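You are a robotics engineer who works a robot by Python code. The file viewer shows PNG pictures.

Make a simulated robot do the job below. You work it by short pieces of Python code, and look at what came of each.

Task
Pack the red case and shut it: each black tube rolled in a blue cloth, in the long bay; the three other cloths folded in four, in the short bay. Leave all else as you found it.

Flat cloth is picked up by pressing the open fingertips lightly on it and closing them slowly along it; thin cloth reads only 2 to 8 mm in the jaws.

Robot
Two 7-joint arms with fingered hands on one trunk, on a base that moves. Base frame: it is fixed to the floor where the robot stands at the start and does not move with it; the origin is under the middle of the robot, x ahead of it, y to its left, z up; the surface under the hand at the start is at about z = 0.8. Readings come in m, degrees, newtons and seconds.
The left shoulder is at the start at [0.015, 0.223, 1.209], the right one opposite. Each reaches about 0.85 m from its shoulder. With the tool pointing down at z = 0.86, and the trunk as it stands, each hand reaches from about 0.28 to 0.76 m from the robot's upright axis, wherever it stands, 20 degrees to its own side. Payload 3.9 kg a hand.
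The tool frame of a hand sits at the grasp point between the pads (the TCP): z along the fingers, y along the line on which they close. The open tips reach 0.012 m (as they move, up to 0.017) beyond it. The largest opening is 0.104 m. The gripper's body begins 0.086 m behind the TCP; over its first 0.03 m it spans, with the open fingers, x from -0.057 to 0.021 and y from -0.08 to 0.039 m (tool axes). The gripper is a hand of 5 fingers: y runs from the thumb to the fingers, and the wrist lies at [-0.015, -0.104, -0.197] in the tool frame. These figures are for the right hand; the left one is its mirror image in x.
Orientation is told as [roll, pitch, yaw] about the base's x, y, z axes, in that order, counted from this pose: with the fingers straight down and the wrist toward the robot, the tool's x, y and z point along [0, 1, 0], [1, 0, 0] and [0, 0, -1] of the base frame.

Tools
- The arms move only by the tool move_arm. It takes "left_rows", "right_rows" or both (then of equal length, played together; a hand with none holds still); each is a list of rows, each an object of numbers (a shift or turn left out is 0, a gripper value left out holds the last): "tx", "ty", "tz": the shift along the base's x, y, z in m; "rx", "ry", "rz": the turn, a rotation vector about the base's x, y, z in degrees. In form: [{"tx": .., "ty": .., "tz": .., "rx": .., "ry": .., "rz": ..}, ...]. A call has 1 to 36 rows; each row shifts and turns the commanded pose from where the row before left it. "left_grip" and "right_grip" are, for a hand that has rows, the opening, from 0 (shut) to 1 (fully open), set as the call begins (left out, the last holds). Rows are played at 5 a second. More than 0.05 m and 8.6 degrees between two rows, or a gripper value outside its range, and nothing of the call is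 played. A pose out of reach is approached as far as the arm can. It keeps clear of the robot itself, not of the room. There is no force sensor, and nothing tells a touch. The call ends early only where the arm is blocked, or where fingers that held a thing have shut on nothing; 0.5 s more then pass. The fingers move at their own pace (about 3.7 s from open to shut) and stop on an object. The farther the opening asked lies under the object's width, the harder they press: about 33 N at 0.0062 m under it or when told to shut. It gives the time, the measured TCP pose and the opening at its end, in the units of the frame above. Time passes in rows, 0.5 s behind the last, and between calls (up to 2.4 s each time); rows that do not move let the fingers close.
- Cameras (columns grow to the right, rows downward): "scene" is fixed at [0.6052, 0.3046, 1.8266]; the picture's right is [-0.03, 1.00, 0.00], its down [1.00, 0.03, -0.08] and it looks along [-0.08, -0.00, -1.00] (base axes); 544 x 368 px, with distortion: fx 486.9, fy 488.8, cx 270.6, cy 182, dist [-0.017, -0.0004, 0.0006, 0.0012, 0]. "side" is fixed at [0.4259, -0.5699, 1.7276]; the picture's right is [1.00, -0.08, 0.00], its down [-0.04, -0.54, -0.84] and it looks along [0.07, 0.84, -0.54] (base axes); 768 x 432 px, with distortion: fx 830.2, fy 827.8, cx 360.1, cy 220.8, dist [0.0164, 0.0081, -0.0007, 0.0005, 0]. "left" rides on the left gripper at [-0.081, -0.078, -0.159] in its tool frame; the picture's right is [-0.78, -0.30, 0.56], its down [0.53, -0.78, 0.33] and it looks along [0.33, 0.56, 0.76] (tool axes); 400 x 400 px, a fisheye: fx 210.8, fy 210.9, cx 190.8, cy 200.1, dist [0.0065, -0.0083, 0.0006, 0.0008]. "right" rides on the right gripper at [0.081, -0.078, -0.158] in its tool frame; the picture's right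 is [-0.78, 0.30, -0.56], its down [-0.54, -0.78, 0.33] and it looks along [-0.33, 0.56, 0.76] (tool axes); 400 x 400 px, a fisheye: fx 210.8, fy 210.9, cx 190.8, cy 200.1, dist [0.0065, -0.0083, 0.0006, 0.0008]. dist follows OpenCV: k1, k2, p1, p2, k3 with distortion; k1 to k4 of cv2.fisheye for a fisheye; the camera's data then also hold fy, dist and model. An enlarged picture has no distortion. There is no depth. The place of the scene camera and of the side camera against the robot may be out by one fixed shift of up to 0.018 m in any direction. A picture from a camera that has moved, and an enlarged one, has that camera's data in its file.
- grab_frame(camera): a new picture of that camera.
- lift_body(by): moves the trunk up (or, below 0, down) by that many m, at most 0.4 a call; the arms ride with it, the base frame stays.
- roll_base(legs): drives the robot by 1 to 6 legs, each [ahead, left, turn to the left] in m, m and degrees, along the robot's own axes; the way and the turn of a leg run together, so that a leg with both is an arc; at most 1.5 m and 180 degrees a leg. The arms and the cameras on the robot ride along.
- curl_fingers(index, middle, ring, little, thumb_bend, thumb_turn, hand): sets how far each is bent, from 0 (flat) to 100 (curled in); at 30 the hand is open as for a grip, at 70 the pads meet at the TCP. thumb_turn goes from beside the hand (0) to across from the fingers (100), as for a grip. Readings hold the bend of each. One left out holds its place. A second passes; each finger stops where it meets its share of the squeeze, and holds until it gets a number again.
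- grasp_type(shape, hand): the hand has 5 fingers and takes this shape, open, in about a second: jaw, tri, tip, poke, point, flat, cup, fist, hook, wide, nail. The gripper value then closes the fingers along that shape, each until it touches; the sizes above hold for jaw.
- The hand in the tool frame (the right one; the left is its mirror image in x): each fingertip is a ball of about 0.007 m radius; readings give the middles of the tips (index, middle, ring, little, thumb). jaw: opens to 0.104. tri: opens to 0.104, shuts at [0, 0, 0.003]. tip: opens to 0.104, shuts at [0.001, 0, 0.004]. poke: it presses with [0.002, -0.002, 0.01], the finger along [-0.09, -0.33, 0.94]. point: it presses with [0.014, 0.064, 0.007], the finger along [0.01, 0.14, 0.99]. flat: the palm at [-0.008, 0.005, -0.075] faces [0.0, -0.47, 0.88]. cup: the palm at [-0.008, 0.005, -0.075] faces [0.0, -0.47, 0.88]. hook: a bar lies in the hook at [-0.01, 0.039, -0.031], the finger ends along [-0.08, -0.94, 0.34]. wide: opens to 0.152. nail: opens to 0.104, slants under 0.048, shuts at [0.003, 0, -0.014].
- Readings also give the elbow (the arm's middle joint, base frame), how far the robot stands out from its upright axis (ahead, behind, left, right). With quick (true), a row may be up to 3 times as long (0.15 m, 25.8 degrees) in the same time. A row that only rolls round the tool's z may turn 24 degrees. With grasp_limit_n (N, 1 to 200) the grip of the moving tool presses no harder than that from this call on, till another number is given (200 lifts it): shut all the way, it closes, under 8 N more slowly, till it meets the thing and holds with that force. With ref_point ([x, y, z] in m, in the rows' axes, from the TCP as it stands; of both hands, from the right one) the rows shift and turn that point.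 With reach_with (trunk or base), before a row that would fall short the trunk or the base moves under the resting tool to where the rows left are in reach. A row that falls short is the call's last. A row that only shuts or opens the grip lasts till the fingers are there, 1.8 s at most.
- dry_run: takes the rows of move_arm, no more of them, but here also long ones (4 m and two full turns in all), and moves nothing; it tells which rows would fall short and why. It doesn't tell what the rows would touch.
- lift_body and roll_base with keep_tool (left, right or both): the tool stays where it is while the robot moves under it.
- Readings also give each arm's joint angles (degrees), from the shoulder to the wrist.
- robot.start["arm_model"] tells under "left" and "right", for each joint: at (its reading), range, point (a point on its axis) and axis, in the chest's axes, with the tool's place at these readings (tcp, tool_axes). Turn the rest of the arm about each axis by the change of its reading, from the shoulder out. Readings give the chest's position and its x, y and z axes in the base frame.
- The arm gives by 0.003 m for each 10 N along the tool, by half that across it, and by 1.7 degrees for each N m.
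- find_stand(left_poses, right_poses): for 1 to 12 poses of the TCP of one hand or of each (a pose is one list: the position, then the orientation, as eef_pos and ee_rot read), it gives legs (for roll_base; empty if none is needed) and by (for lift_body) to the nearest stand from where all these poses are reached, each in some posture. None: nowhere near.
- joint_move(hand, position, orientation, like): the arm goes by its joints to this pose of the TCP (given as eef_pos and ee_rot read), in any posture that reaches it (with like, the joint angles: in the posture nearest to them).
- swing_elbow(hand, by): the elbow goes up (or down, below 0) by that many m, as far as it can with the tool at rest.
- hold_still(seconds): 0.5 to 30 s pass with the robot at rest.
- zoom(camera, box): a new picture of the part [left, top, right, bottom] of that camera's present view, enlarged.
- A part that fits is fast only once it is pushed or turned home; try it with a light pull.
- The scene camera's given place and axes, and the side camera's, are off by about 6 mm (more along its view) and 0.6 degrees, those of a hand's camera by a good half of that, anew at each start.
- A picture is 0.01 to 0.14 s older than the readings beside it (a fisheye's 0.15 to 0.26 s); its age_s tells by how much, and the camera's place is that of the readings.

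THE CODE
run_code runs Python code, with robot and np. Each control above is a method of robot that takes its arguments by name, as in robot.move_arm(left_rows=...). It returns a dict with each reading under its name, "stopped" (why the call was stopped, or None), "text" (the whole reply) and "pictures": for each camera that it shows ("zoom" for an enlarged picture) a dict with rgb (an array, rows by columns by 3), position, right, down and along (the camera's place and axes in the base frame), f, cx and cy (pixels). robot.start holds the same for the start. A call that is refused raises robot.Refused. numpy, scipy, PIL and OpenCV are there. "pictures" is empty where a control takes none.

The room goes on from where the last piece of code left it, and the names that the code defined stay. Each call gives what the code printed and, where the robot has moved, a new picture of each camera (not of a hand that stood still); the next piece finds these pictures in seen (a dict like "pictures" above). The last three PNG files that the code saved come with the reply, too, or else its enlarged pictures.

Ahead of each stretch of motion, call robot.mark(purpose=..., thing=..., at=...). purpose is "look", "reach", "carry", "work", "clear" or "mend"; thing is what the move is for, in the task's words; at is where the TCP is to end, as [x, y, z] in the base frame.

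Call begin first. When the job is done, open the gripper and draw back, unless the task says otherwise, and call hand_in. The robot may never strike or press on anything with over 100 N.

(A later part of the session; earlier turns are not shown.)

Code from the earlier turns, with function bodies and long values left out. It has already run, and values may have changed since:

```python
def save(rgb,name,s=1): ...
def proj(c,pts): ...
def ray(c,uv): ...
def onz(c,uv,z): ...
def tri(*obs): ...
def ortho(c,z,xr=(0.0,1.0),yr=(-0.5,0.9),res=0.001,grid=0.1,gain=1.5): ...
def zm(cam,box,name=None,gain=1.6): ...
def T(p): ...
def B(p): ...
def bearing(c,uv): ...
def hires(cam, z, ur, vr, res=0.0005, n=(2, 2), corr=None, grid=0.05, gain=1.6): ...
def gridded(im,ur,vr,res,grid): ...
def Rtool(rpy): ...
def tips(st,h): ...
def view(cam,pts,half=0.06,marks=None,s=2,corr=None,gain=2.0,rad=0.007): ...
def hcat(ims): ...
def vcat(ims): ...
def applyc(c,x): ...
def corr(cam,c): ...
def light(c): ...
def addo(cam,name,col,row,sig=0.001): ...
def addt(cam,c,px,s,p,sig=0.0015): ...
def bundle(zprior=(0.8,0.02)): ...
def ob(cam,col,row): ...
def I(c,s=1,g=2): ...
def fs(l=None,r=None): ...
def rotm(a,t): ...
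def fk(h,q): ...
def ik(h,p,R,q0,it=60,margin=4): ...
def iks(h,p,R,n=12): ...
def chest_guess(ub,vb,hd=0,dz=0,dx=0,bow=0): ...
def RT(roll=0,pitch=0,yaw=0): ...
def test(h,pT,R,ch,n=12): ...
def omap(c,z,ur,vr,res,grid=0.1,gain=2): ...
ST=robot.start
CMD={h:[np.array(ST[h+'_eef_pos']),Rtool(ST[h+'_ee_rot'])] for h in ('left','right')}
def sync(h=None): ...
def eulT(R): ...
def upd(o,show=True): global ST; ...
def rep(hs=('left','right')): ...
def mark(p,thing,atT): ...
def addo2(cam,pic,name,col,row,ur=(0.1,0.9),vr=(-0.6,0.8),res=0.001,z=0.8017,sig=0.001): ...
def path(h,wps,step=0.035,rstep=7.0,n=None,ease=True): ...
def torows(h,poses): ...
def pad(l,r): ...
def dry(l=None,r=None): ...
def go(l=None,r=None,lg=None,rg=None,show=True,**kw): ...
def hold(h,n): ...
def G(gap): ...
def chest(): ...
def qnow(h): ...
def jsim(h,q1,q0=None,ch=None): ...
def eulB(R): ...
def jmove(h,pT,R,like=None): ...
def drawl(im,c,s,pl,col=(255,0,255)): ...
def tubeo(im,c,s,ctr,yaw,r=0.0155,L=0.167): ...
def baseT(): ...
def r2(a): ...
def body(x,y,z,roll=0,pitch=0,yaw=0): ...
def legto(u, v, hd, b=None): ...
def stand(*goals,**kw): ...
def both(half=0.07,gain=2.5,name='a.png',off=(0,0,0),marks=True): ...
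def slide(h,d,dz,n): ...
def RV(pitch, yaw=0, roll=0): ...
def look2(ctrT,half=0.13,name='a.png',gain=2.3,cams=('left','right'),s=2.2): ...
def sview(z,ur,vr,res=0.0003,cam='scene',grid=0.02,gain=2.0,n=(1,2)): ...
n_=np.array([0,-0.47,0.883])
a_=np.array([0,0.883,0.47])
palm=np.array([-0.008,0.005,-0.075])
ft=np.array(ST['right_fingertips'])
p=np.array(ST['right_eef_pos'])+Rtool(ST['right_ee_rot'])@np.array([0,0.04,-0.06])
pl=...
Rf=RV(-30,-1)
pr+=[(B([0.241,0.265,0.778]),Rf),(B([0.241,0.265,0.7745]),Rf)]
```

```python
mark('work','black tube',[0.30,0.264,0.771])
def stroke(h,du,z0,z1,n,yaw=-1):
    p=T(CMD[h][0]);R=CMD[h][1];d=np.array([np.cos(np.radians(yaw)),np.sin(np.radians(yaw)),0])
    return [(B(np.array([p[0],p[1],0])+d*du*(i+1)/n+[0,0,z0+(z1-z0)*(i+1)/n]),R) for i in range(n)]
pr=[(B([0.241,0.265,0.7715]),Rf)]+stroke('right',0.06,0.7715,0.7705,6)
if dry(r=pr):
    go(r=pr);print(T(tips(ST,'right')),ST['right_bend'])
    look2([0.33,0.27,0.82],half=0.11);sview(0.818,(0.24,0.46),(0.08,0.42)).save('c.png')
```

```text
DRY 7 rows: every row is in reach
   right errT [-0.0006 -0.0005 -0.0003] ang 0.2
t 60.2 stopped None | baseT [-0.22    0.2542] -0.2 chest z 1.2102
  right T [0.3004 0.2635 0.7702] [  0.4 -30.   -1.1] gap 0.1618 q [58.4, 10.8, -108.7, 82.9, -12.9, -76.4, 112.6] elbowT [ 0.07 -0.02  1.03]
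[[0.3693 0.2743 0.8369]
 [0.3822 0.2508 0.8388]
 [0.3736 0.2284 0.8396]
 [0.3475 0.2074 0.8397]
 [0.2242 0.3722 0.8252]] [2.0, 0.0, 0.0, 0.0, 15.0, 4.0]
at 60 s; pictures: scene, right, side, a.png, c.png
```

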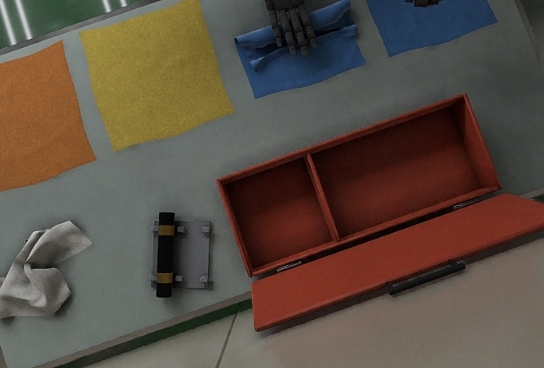

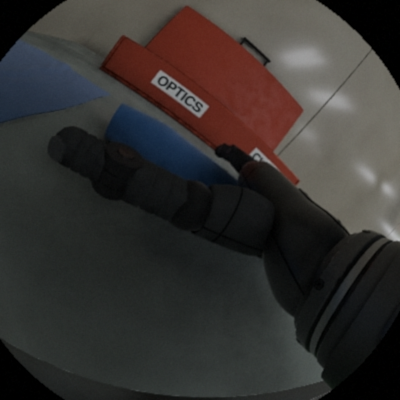

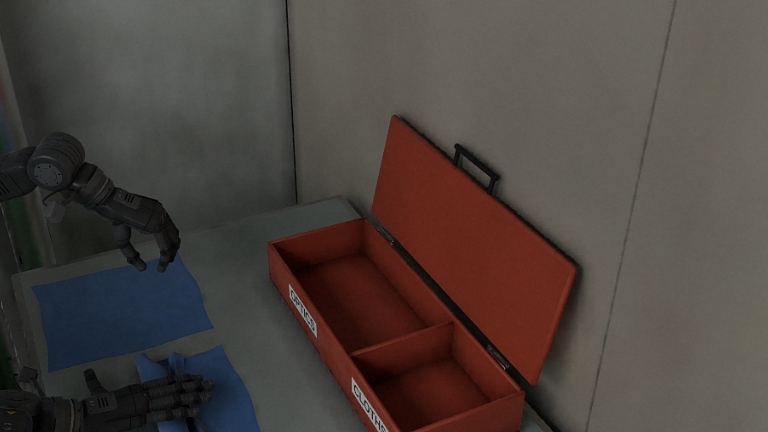

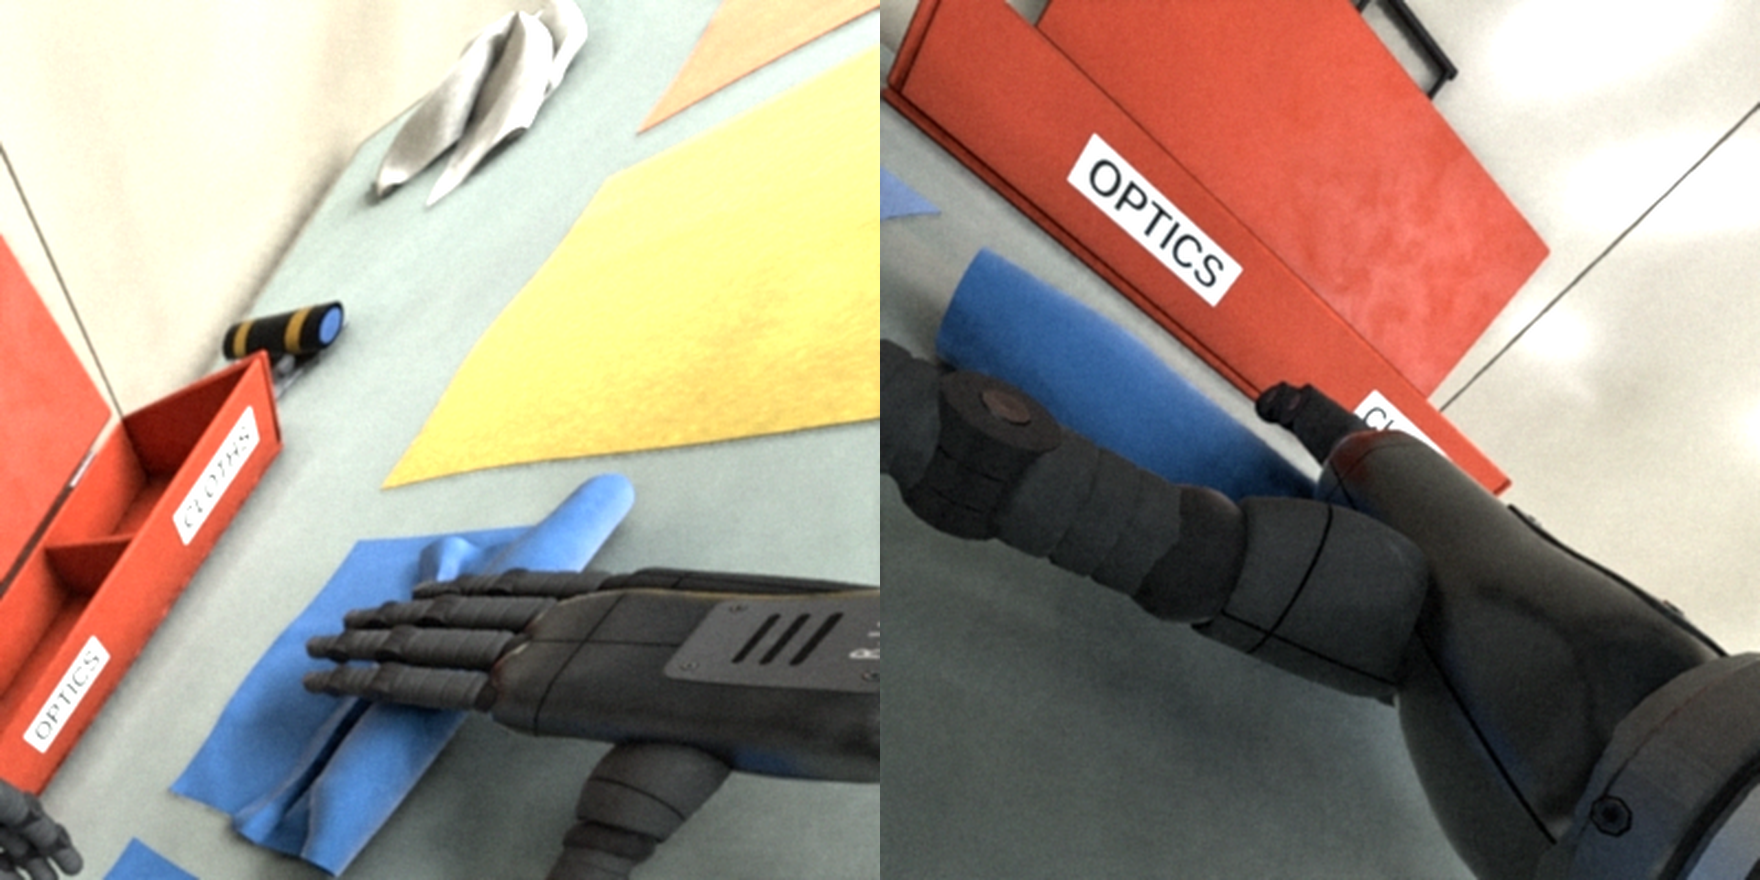

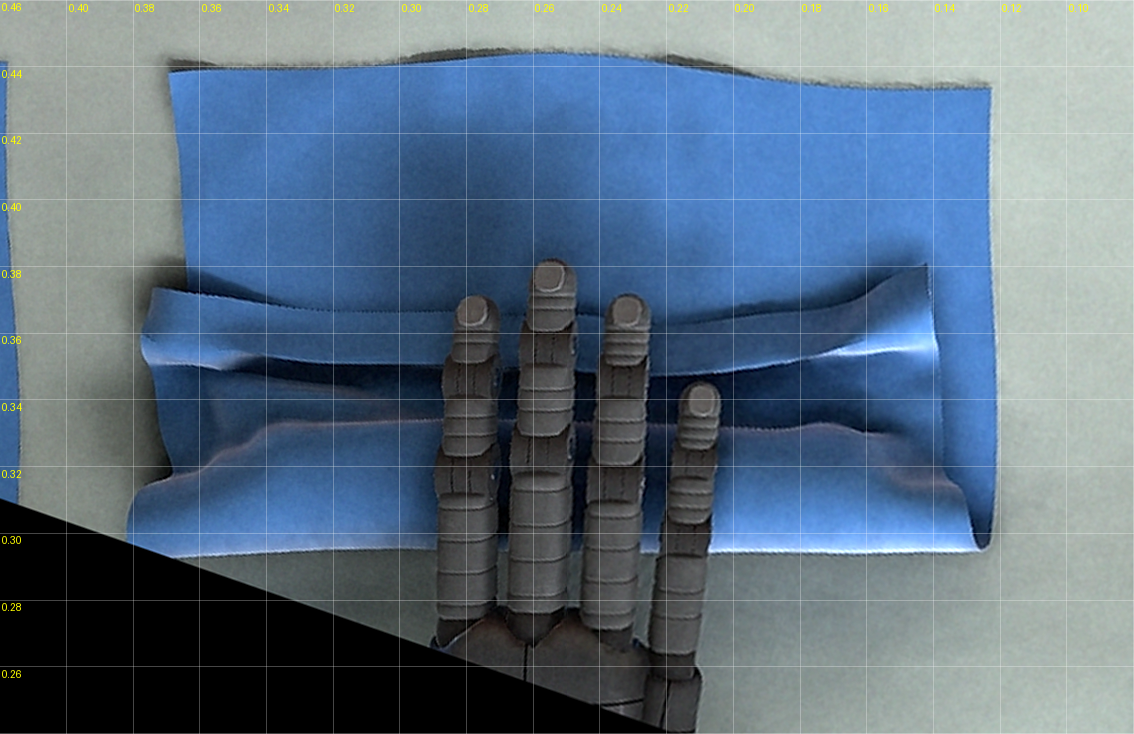

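```python
im,cl=view('left',B([0.33,0.27,0.82]),0.11,None,s=2.2,corr=corr)
cs=corr('scene',robot.grab_frame(camera='scene')['pictures']['scene'])
def so(col,row,z=0.818,ur=(0.24,0.46),vr=(0.08,0.42),res=0.0003): return cs,proj(cs,B([ur[1]-row*res,vr[1]-col*res,z]))[0]
p=T(np.array(ST['right_eef_pos']))
for n,a1,b1 in (('idx tip',(477,315),(318,683)),('idx dip',(472,378),(345,683)),('idx pip',(468,478),(390,684)),('idx base',(467,612),(478,694)),('mid tip',(552,280),(320,646)),('mid pip',(543,455),(395,645)),('mid base',(537,605),(500,648))):
    X,e_=tri(so(*a1),(cl,(np.array(b1)+.5)/2.2-.5));print(n,T(X)-p,e_)
hcat([view('right',B([0.32,0.27,0.84]),0.05,tips(ST,'right'),s=2,corr=corr,gain=3.5)[0],view('side',B([0.33,0.25,0.84]),0.07,tips(ST,'right'),s=1.4,corr=corr,gain=3)[0]]).save('a.png')
```

```text
idx tip [0.0684 0.0093 0.0624] [0.0016, 0.0016]
idx dip [0.0514 0.0096 0.0679] [0.0018, 0.0018]
idx pip [0.0257 0.0099 0.0761] [0.0007, 0.0007]
idx base [-0.0115  0.0097  0.0798] [0.0003, 0.0003]
mid tip [ 0.0803 -0.0137  0.0677] [0.0016, 0.0016]
mid pip [ 0.0344 -0.0122  0.0799] [0.0002, 0.0002]
mid base [-0.0079 -0.0118  0.0849] [0.0007, 0.0007]
at 60 s; pictures: a.png
```

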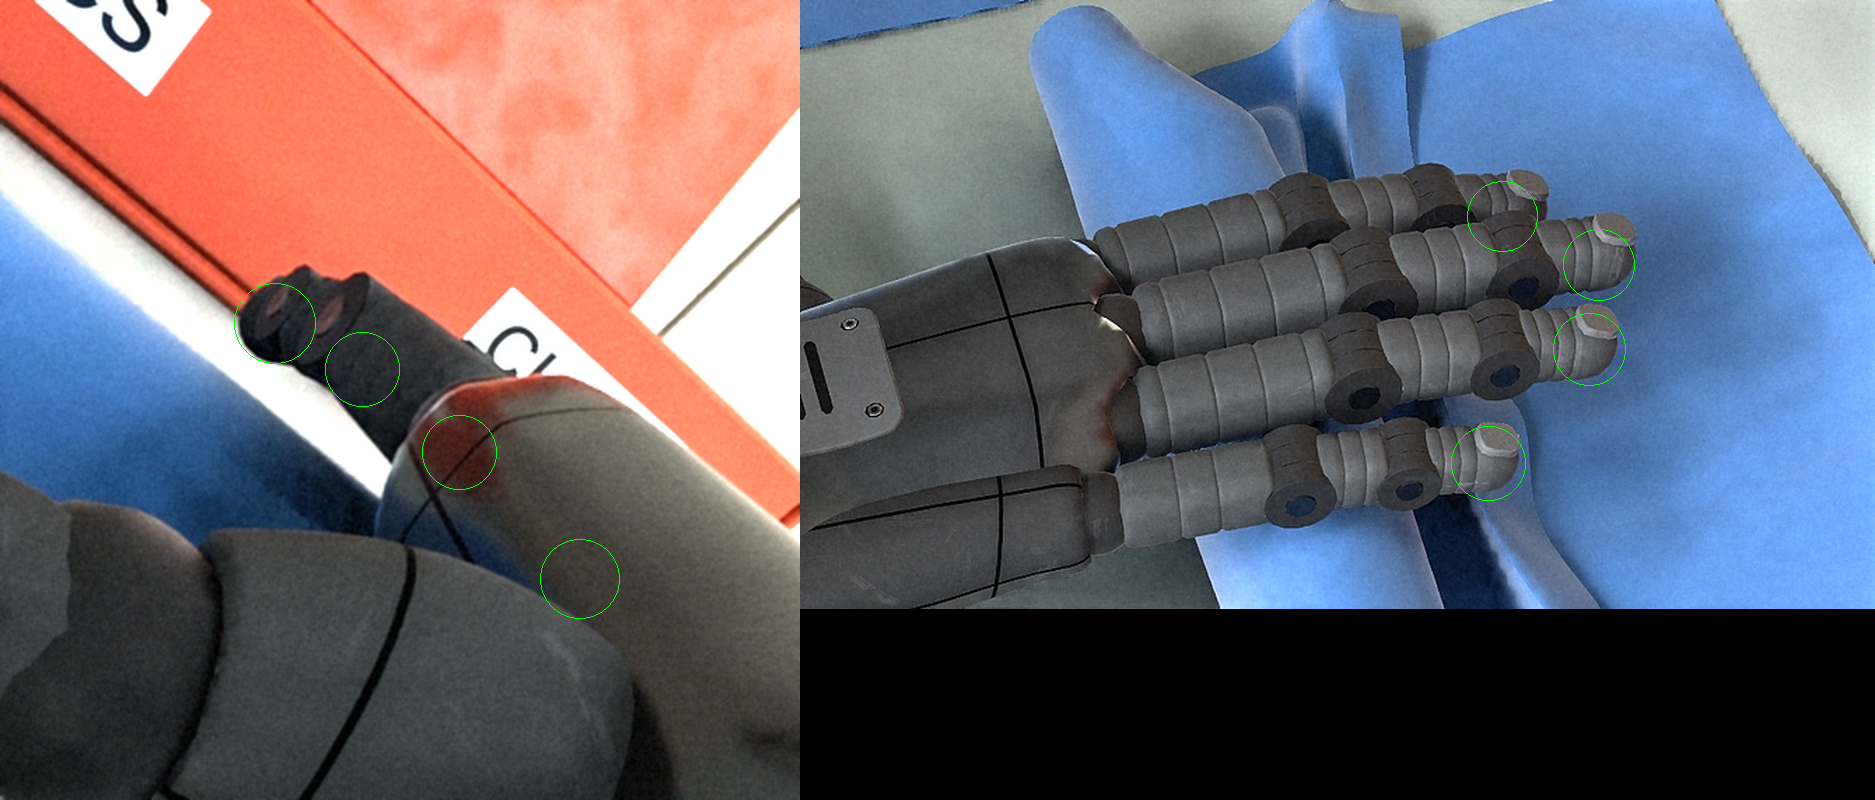

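```python
UR=[-0.02,-0.012,0.0,0.026,0.05,0.069];UZ=[0.074,0.074,0.073,0.070,0.0645,0.0597]
def und(ur): return float(np.interp(ur,UR,UZ))
def rollpath(u0,v,ur0,travel,top0,top1,press,n,R,yaw=-1):
    out=[]
    for i in range(n+1):
        t=travel*i/n;ur=ur0-t;u=u0+t-ur
        out.append((B([u,v+np.tan(np.radians(yaw))*2*t,top0+(top1-top0)*i/n-und(ur)-press]),R))
    return out
rp=rollpath(0.314,0.265,0.062,0.036,0.8355,0.8375,0.003,6,Rf)
s0=T(rp[0][0])
pr=path('right',[([0.285,0.264,0.781],Rf),(s0+[0,0,0.008],Rf)],n=3)+rp
if dry(r=pr):
    go(r=pr);print(T(tips(ST,'right')),ST['right_bend'])
    look2([0.35,0.27,0.82],half=0.11,cams=('left','side'));sview(0.818,(0.24,0.46),(0.08,0.42)).save('c.png')
```

```text
DRY 10 rows: every row is in reach
   right errT [-0.0003 -0.0006  0.0012] ang 0.3
t 62.6 stopped None | baseT [-0.22    0.2541] -0.2 chest z 1.2095
  right T [0.3237 0.2631 0.7657] [  0.2 -30.1  -1. ] gap 0.1618 q [59.5, 9.3, -109.1, 77.6, -11.7, -72.3, 113.3] elbowT [ 0.07 -0.01  1.03]
[[0.3925 0.2742 0.8325]
 [0.4054 0.2507 0.8344]
 [0.3968 0.2283 0.8353]
 [0.3698 0.2074 0.8359]
 [0.2475 0.372  0.8203]] [2.0, 0.0, 0.0, 0.0, 15.0, 4.0]
at 63 s; pictures: scene, right, side, a.png, c.png
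```

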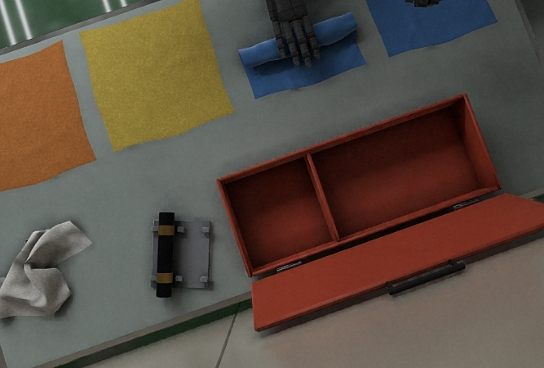

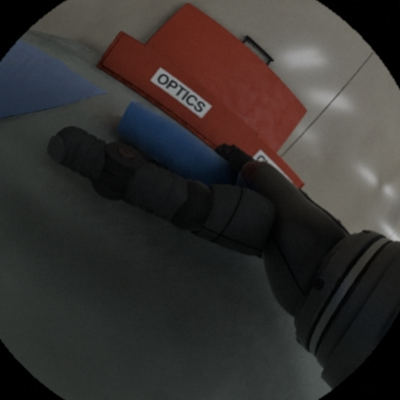

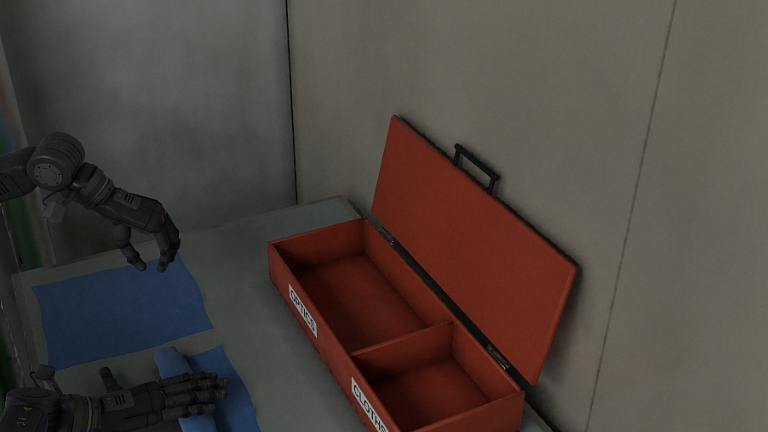

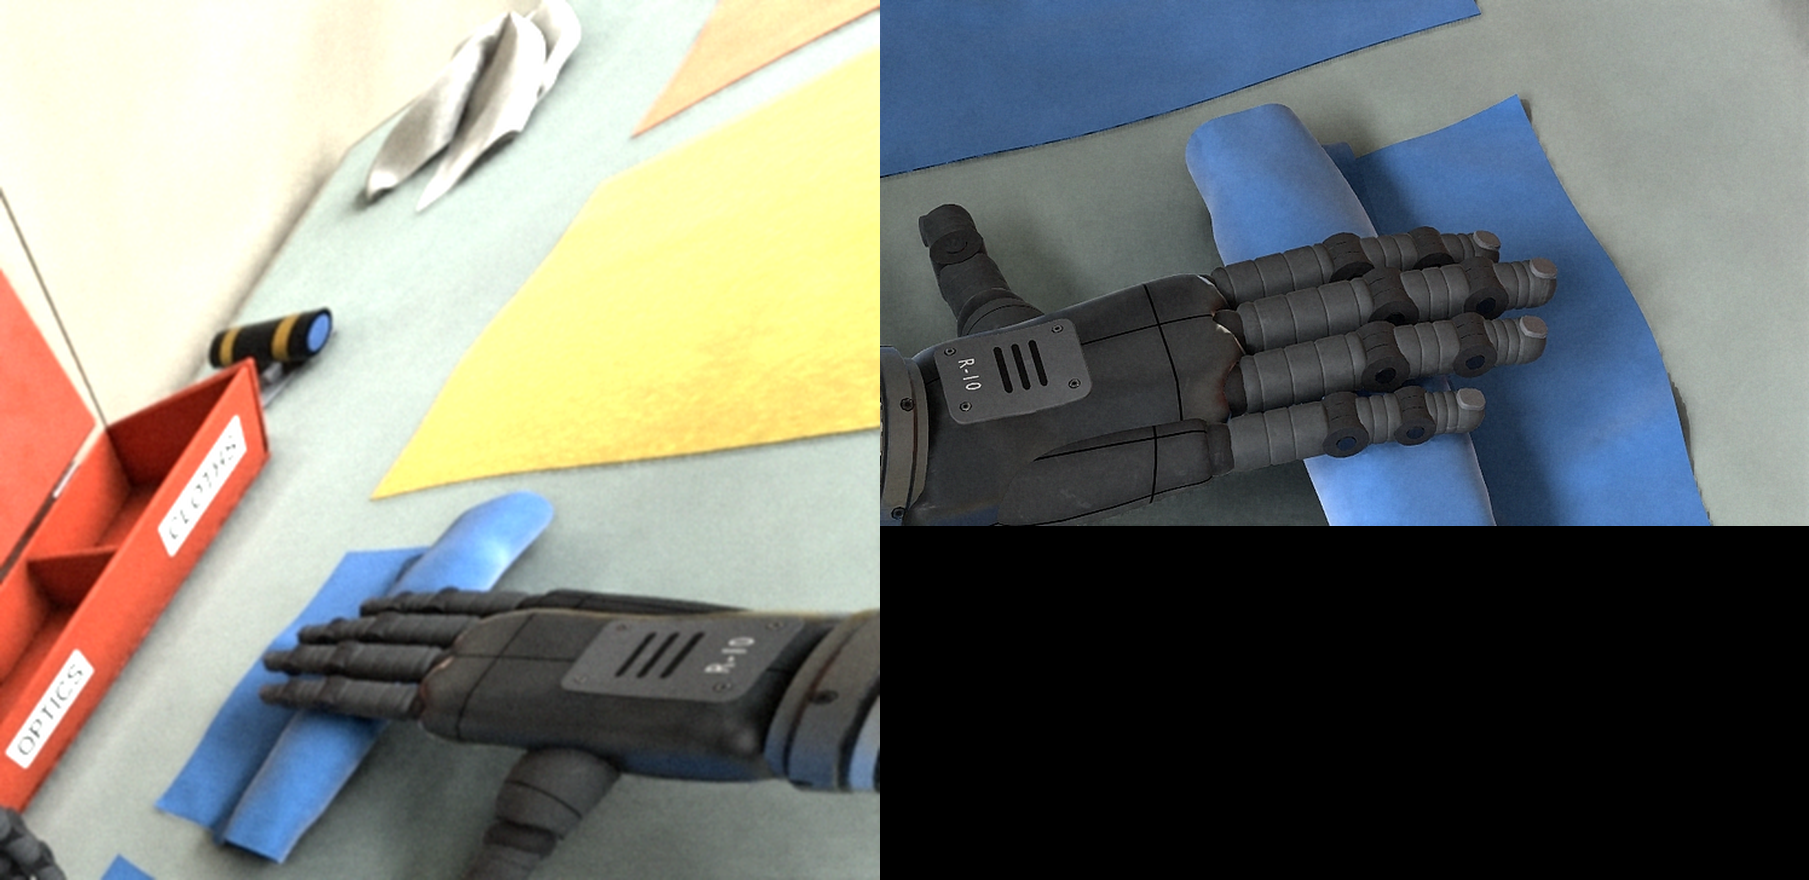

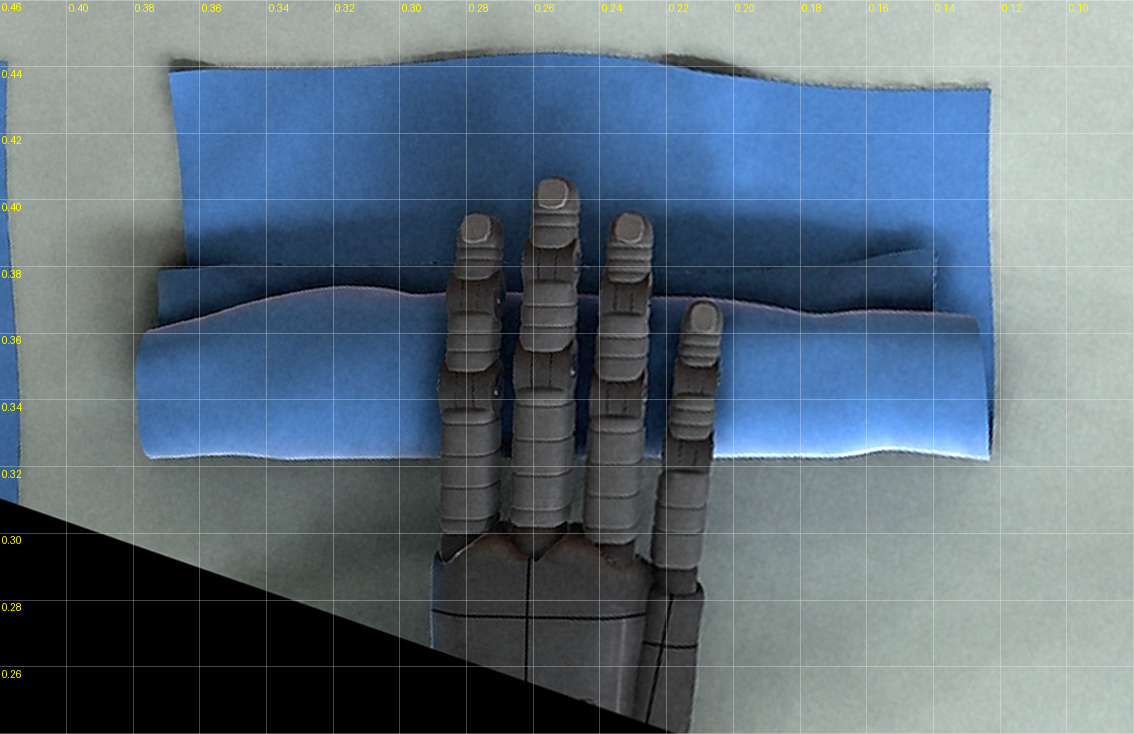

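```python
rp=rollpath(0.346,0.2637,0.022,0.034,0.838,0.841,0.0035,6,Rf)[1:]
if dry(r=rp):
    go(r=rp);print(T(tips(ST,'right')),ST['right_bend'])
    look2([0.38,0.27,0.82],half=0.11,cams=('left','side'));sview(0.818,(0.28,0.50),(0.08,0.42)).save('c.png')
```

```text
DRY 6 rows: every row is in reach
   right errT [-0.0002  0.0004 -0.0001] ang 0.2
t 64.2 stopped None | baseT [-0.22    0.2542] -0.2 chest z 1.2103
  right T [0.3918 0.2629 0.7634] [  0.4 -29.9  -1. ] gap 0.1618 q [60.7, 4.4, -106.8, 60.6, -9.5, -59.1, 112.4] elbowT [0.08 0.02 1.04]
[[0.4609 0.2739 0.83  ]
 [0.4738 0.2504 0.8318]
 [0.4652 0.228  0.8327]
 [0.4388 0.2065 0.8328]
 [0.3156 0.3715 0.8186]] [2.0, 0.0, 0.0, 0.0, 15.0, 4.0]
at 64 s; pictures: scene, right, side, a.png, c.png
```

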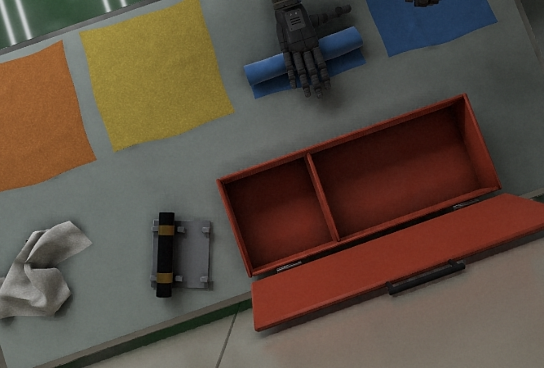

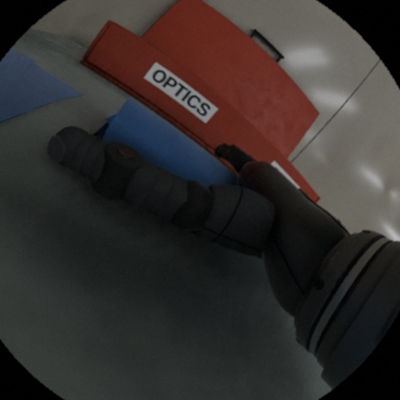

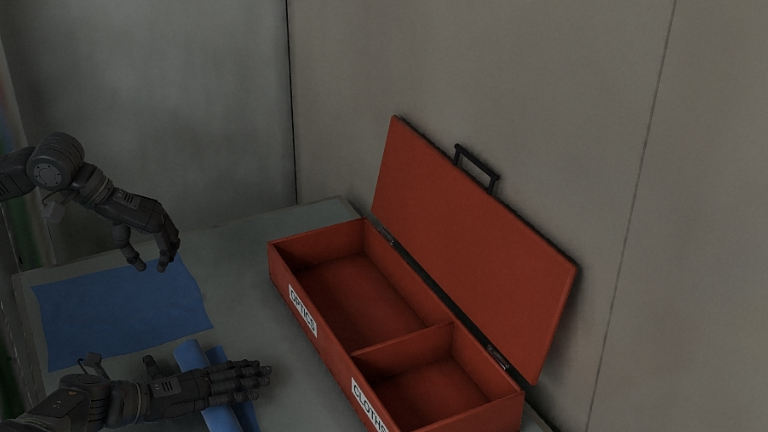

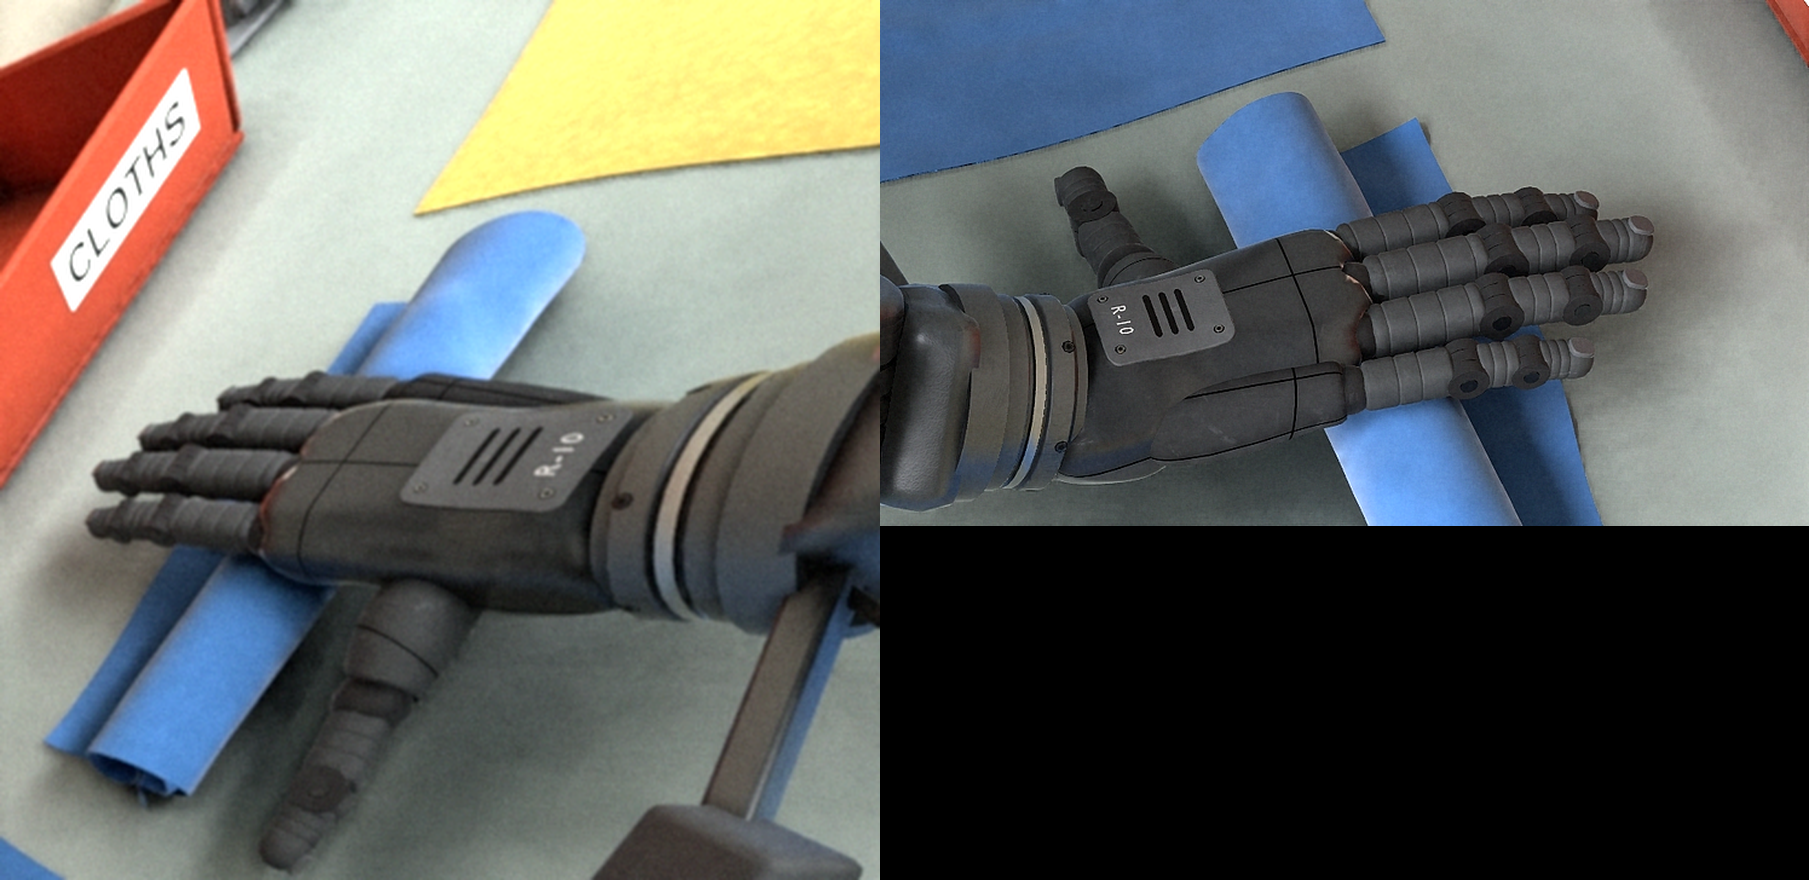

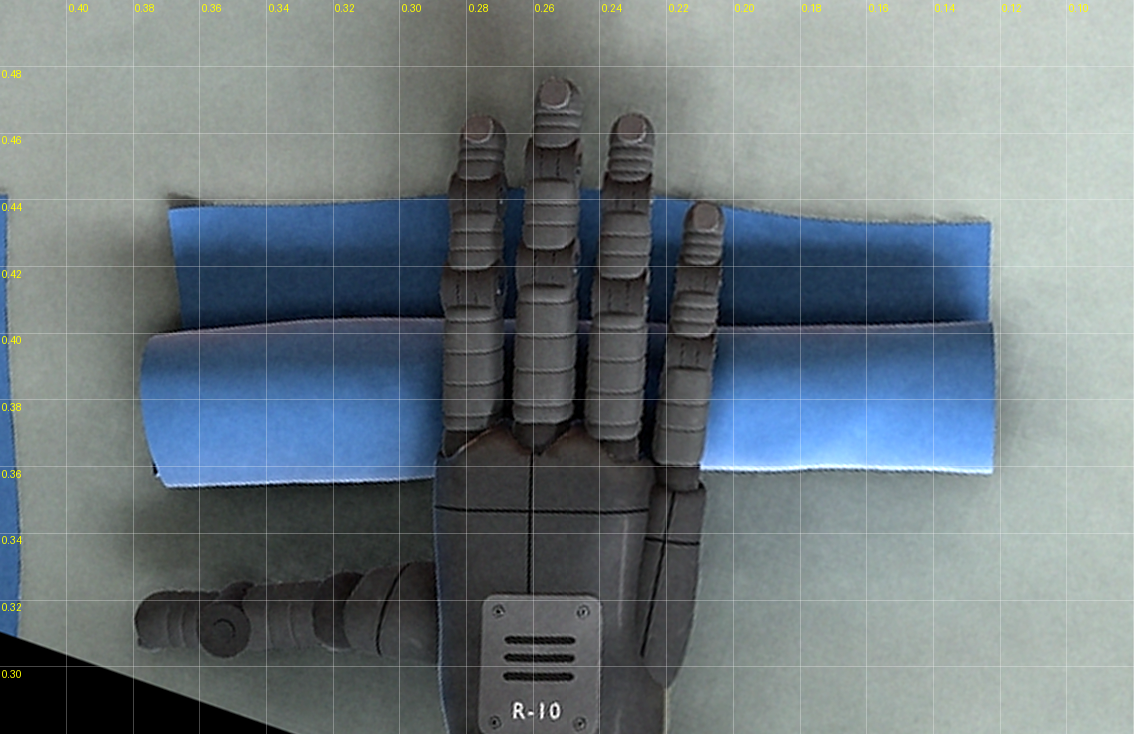

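```python
rp=rollpath(0.381,0.263,0.062,0.062,0.8395,0.841,0.0035,11,Rf,yaw=-0.5)
s0=T(rp[0][0])
pr=path('right',[([0.385,0.263,0.780],Rf),([0.345,0.263,0.792],Rf),(s0+[0,0,0.009],Rf)],n=5)+rp
if dry(r=pr):
    go(r=pr);print(T(tips(ST,'right')),ST['right_bend'])
    look2([0.43,0.27,0.82],half=0.11,cams=('left','side'));sview(0.818,(0.34,0.56),(0.08,0.42)).save('c.png')
```

```text
DRY 17 rows: every row is in reach
   right errT [-0.0001  0.      0.0012] ang 0.4
t 68.4 stopped None | baseT [-0.22    0.2541] -0.2 chest z 1.2102
  right T [0.4429 0.2619 0.7657] [  0.2 -29.8  -0.9] gap 0.1618 q [61.5, -1.9, -106.0, 43.1, -7.5, -47.3, 111.6] elbowT [0.08 0.06 1.04]
[[0.5121 0.2731 0.8321]
 [0.525  0.2496 0.834 ]
 [0.5164 0.2272 0.835 ]
 [0.49   0.2057 0.8352]
 [0.3668 0.3706 0.8207]] [2.0, 0.0, 0.0, 0.0, 15.0, 4.0]
at 69 s; pictures: scene, right, side, a.png, c.png
```

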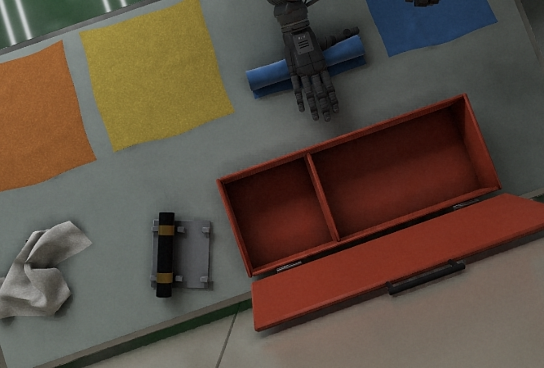

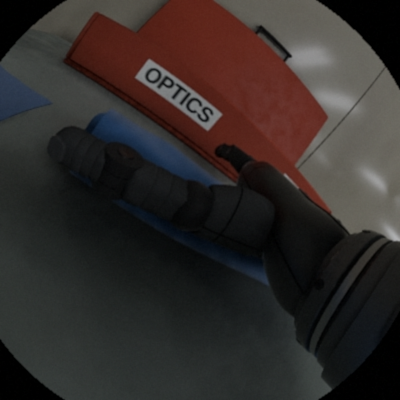

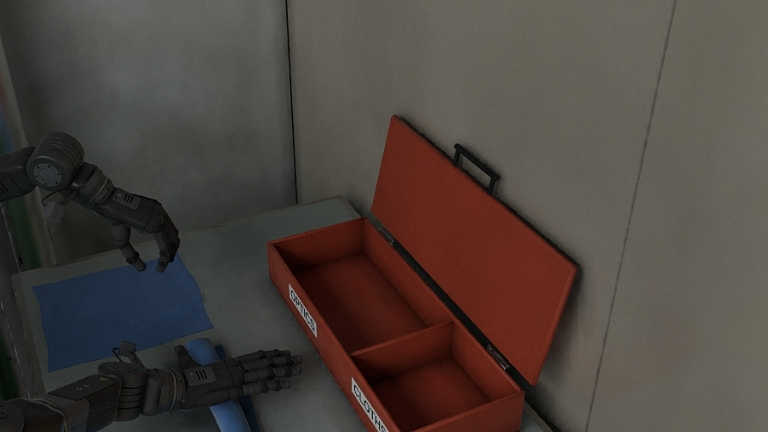

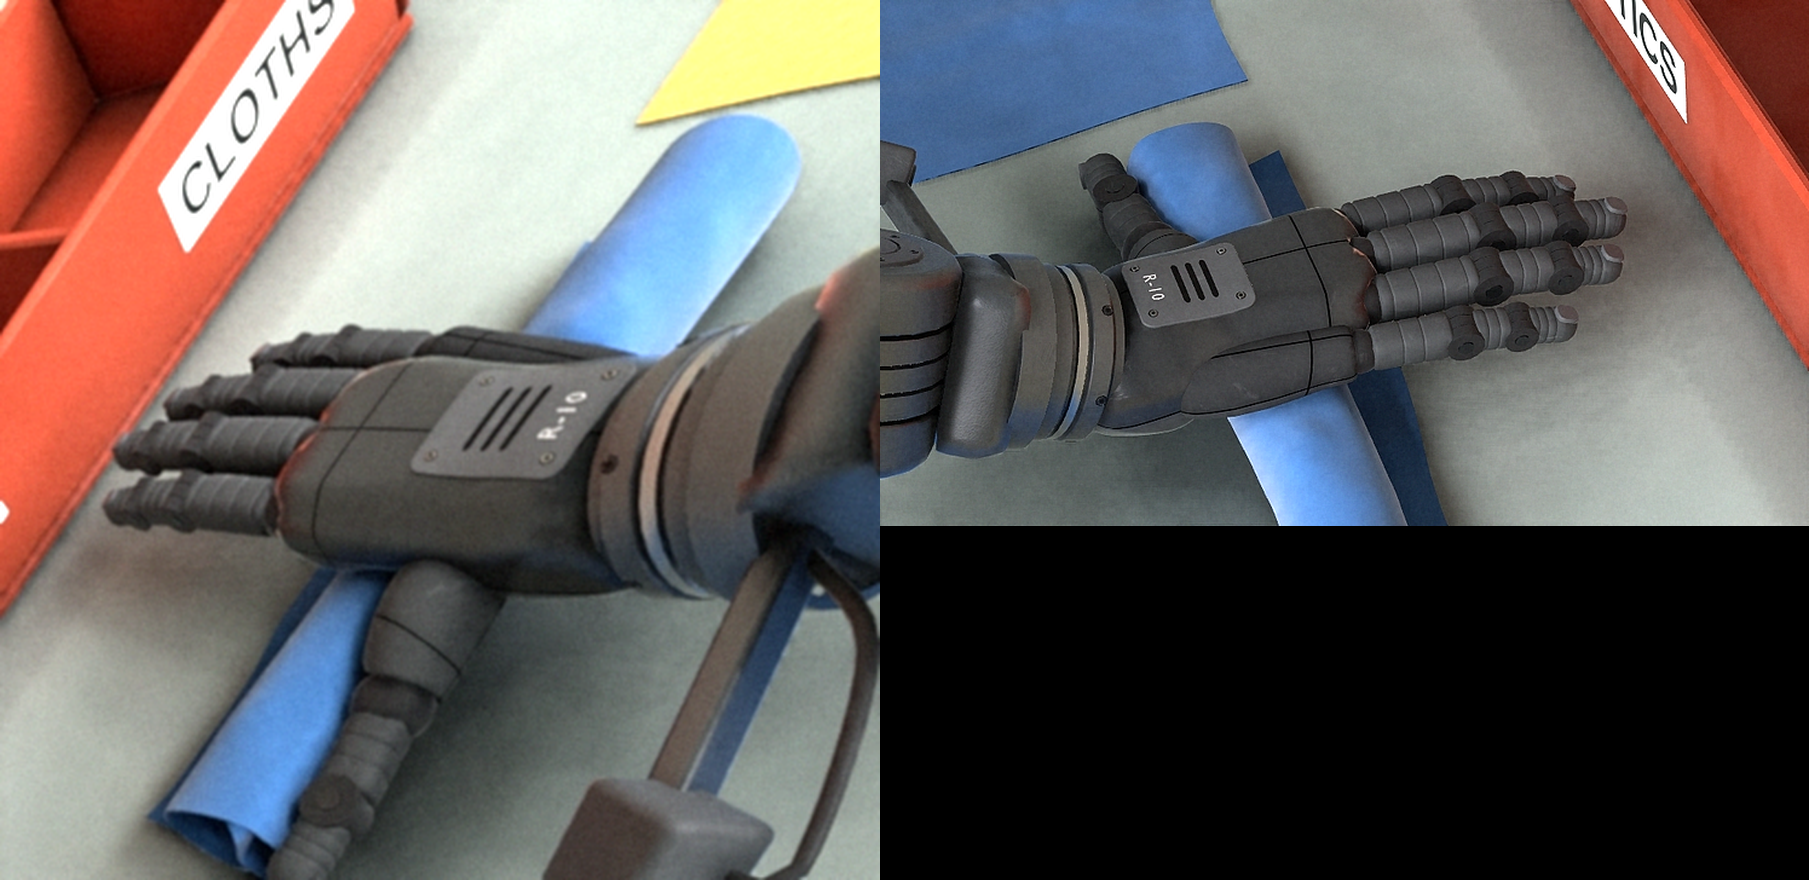

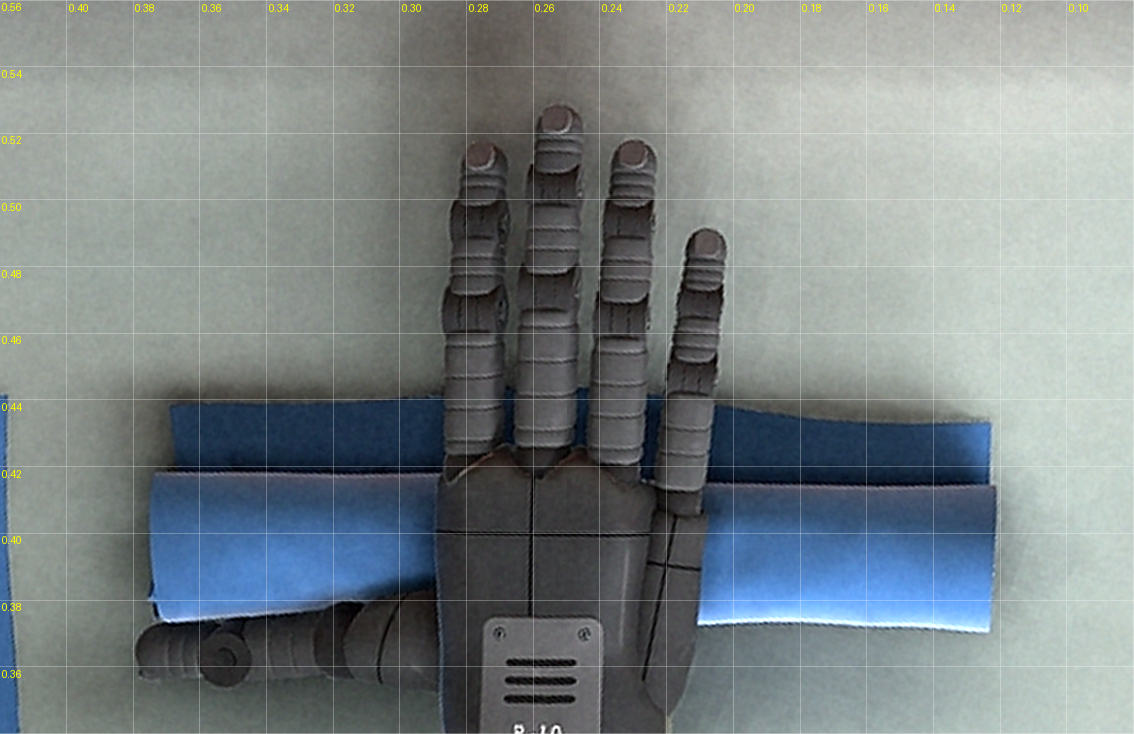

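```python
mark('mend','black tube',[0.43,0.262,0.76])
rp=rollpath(0.397,0.263,0.062,0.048,0.8362,0.8365,0.004,9,Rf,yaw=-0.5)
s0=T(rp[0][0])
pr=path('right',[([0.432,0.262,0.783],Rf),([0.375,0.263,0.794],Rf),(s0+[0,0,0.012],Rf)],n=6)+rp
if dry(r=pr):
    go(r=pr);print(T(tips(ST,'right')),ST['right_bend'])
    look2([0.43,0.27,0.82],half=0.11,cams=('left','side'));sview(0.818,(0.34,0.56),(0.08,0.42)).save('c.png')
```

```text
DRY 16 rows: every row is in reach
   right errT [-0.0002 -0.0007  0.0024] ang 0.5
t 72.1 stopped None | baseT [-0.2199  0.2541] -0.2 chest z 1.2096
  right T [0.4308 0.2614 0.7635] [  0.  -30.1  -0.8] gap 0.1618 q [60.3, 0.1, -103.9, 47.8, -9.9, -50.4, 110.7] elbowT [0.08 0.05 1.04]
[[0.502  0.2727 0.8314]
 [0.5126 0.2493 0.8323]
 [0.504  0.2269 0.8332]
 [0.4773 0.2065 0.8349]
 [0.3544 0.3703 0.8177]] [2.0, 0.0, 0.0, 0.0, 15.0, 4.0]
at 72 s; pictures: scene, right, side, a.png, c.png
```

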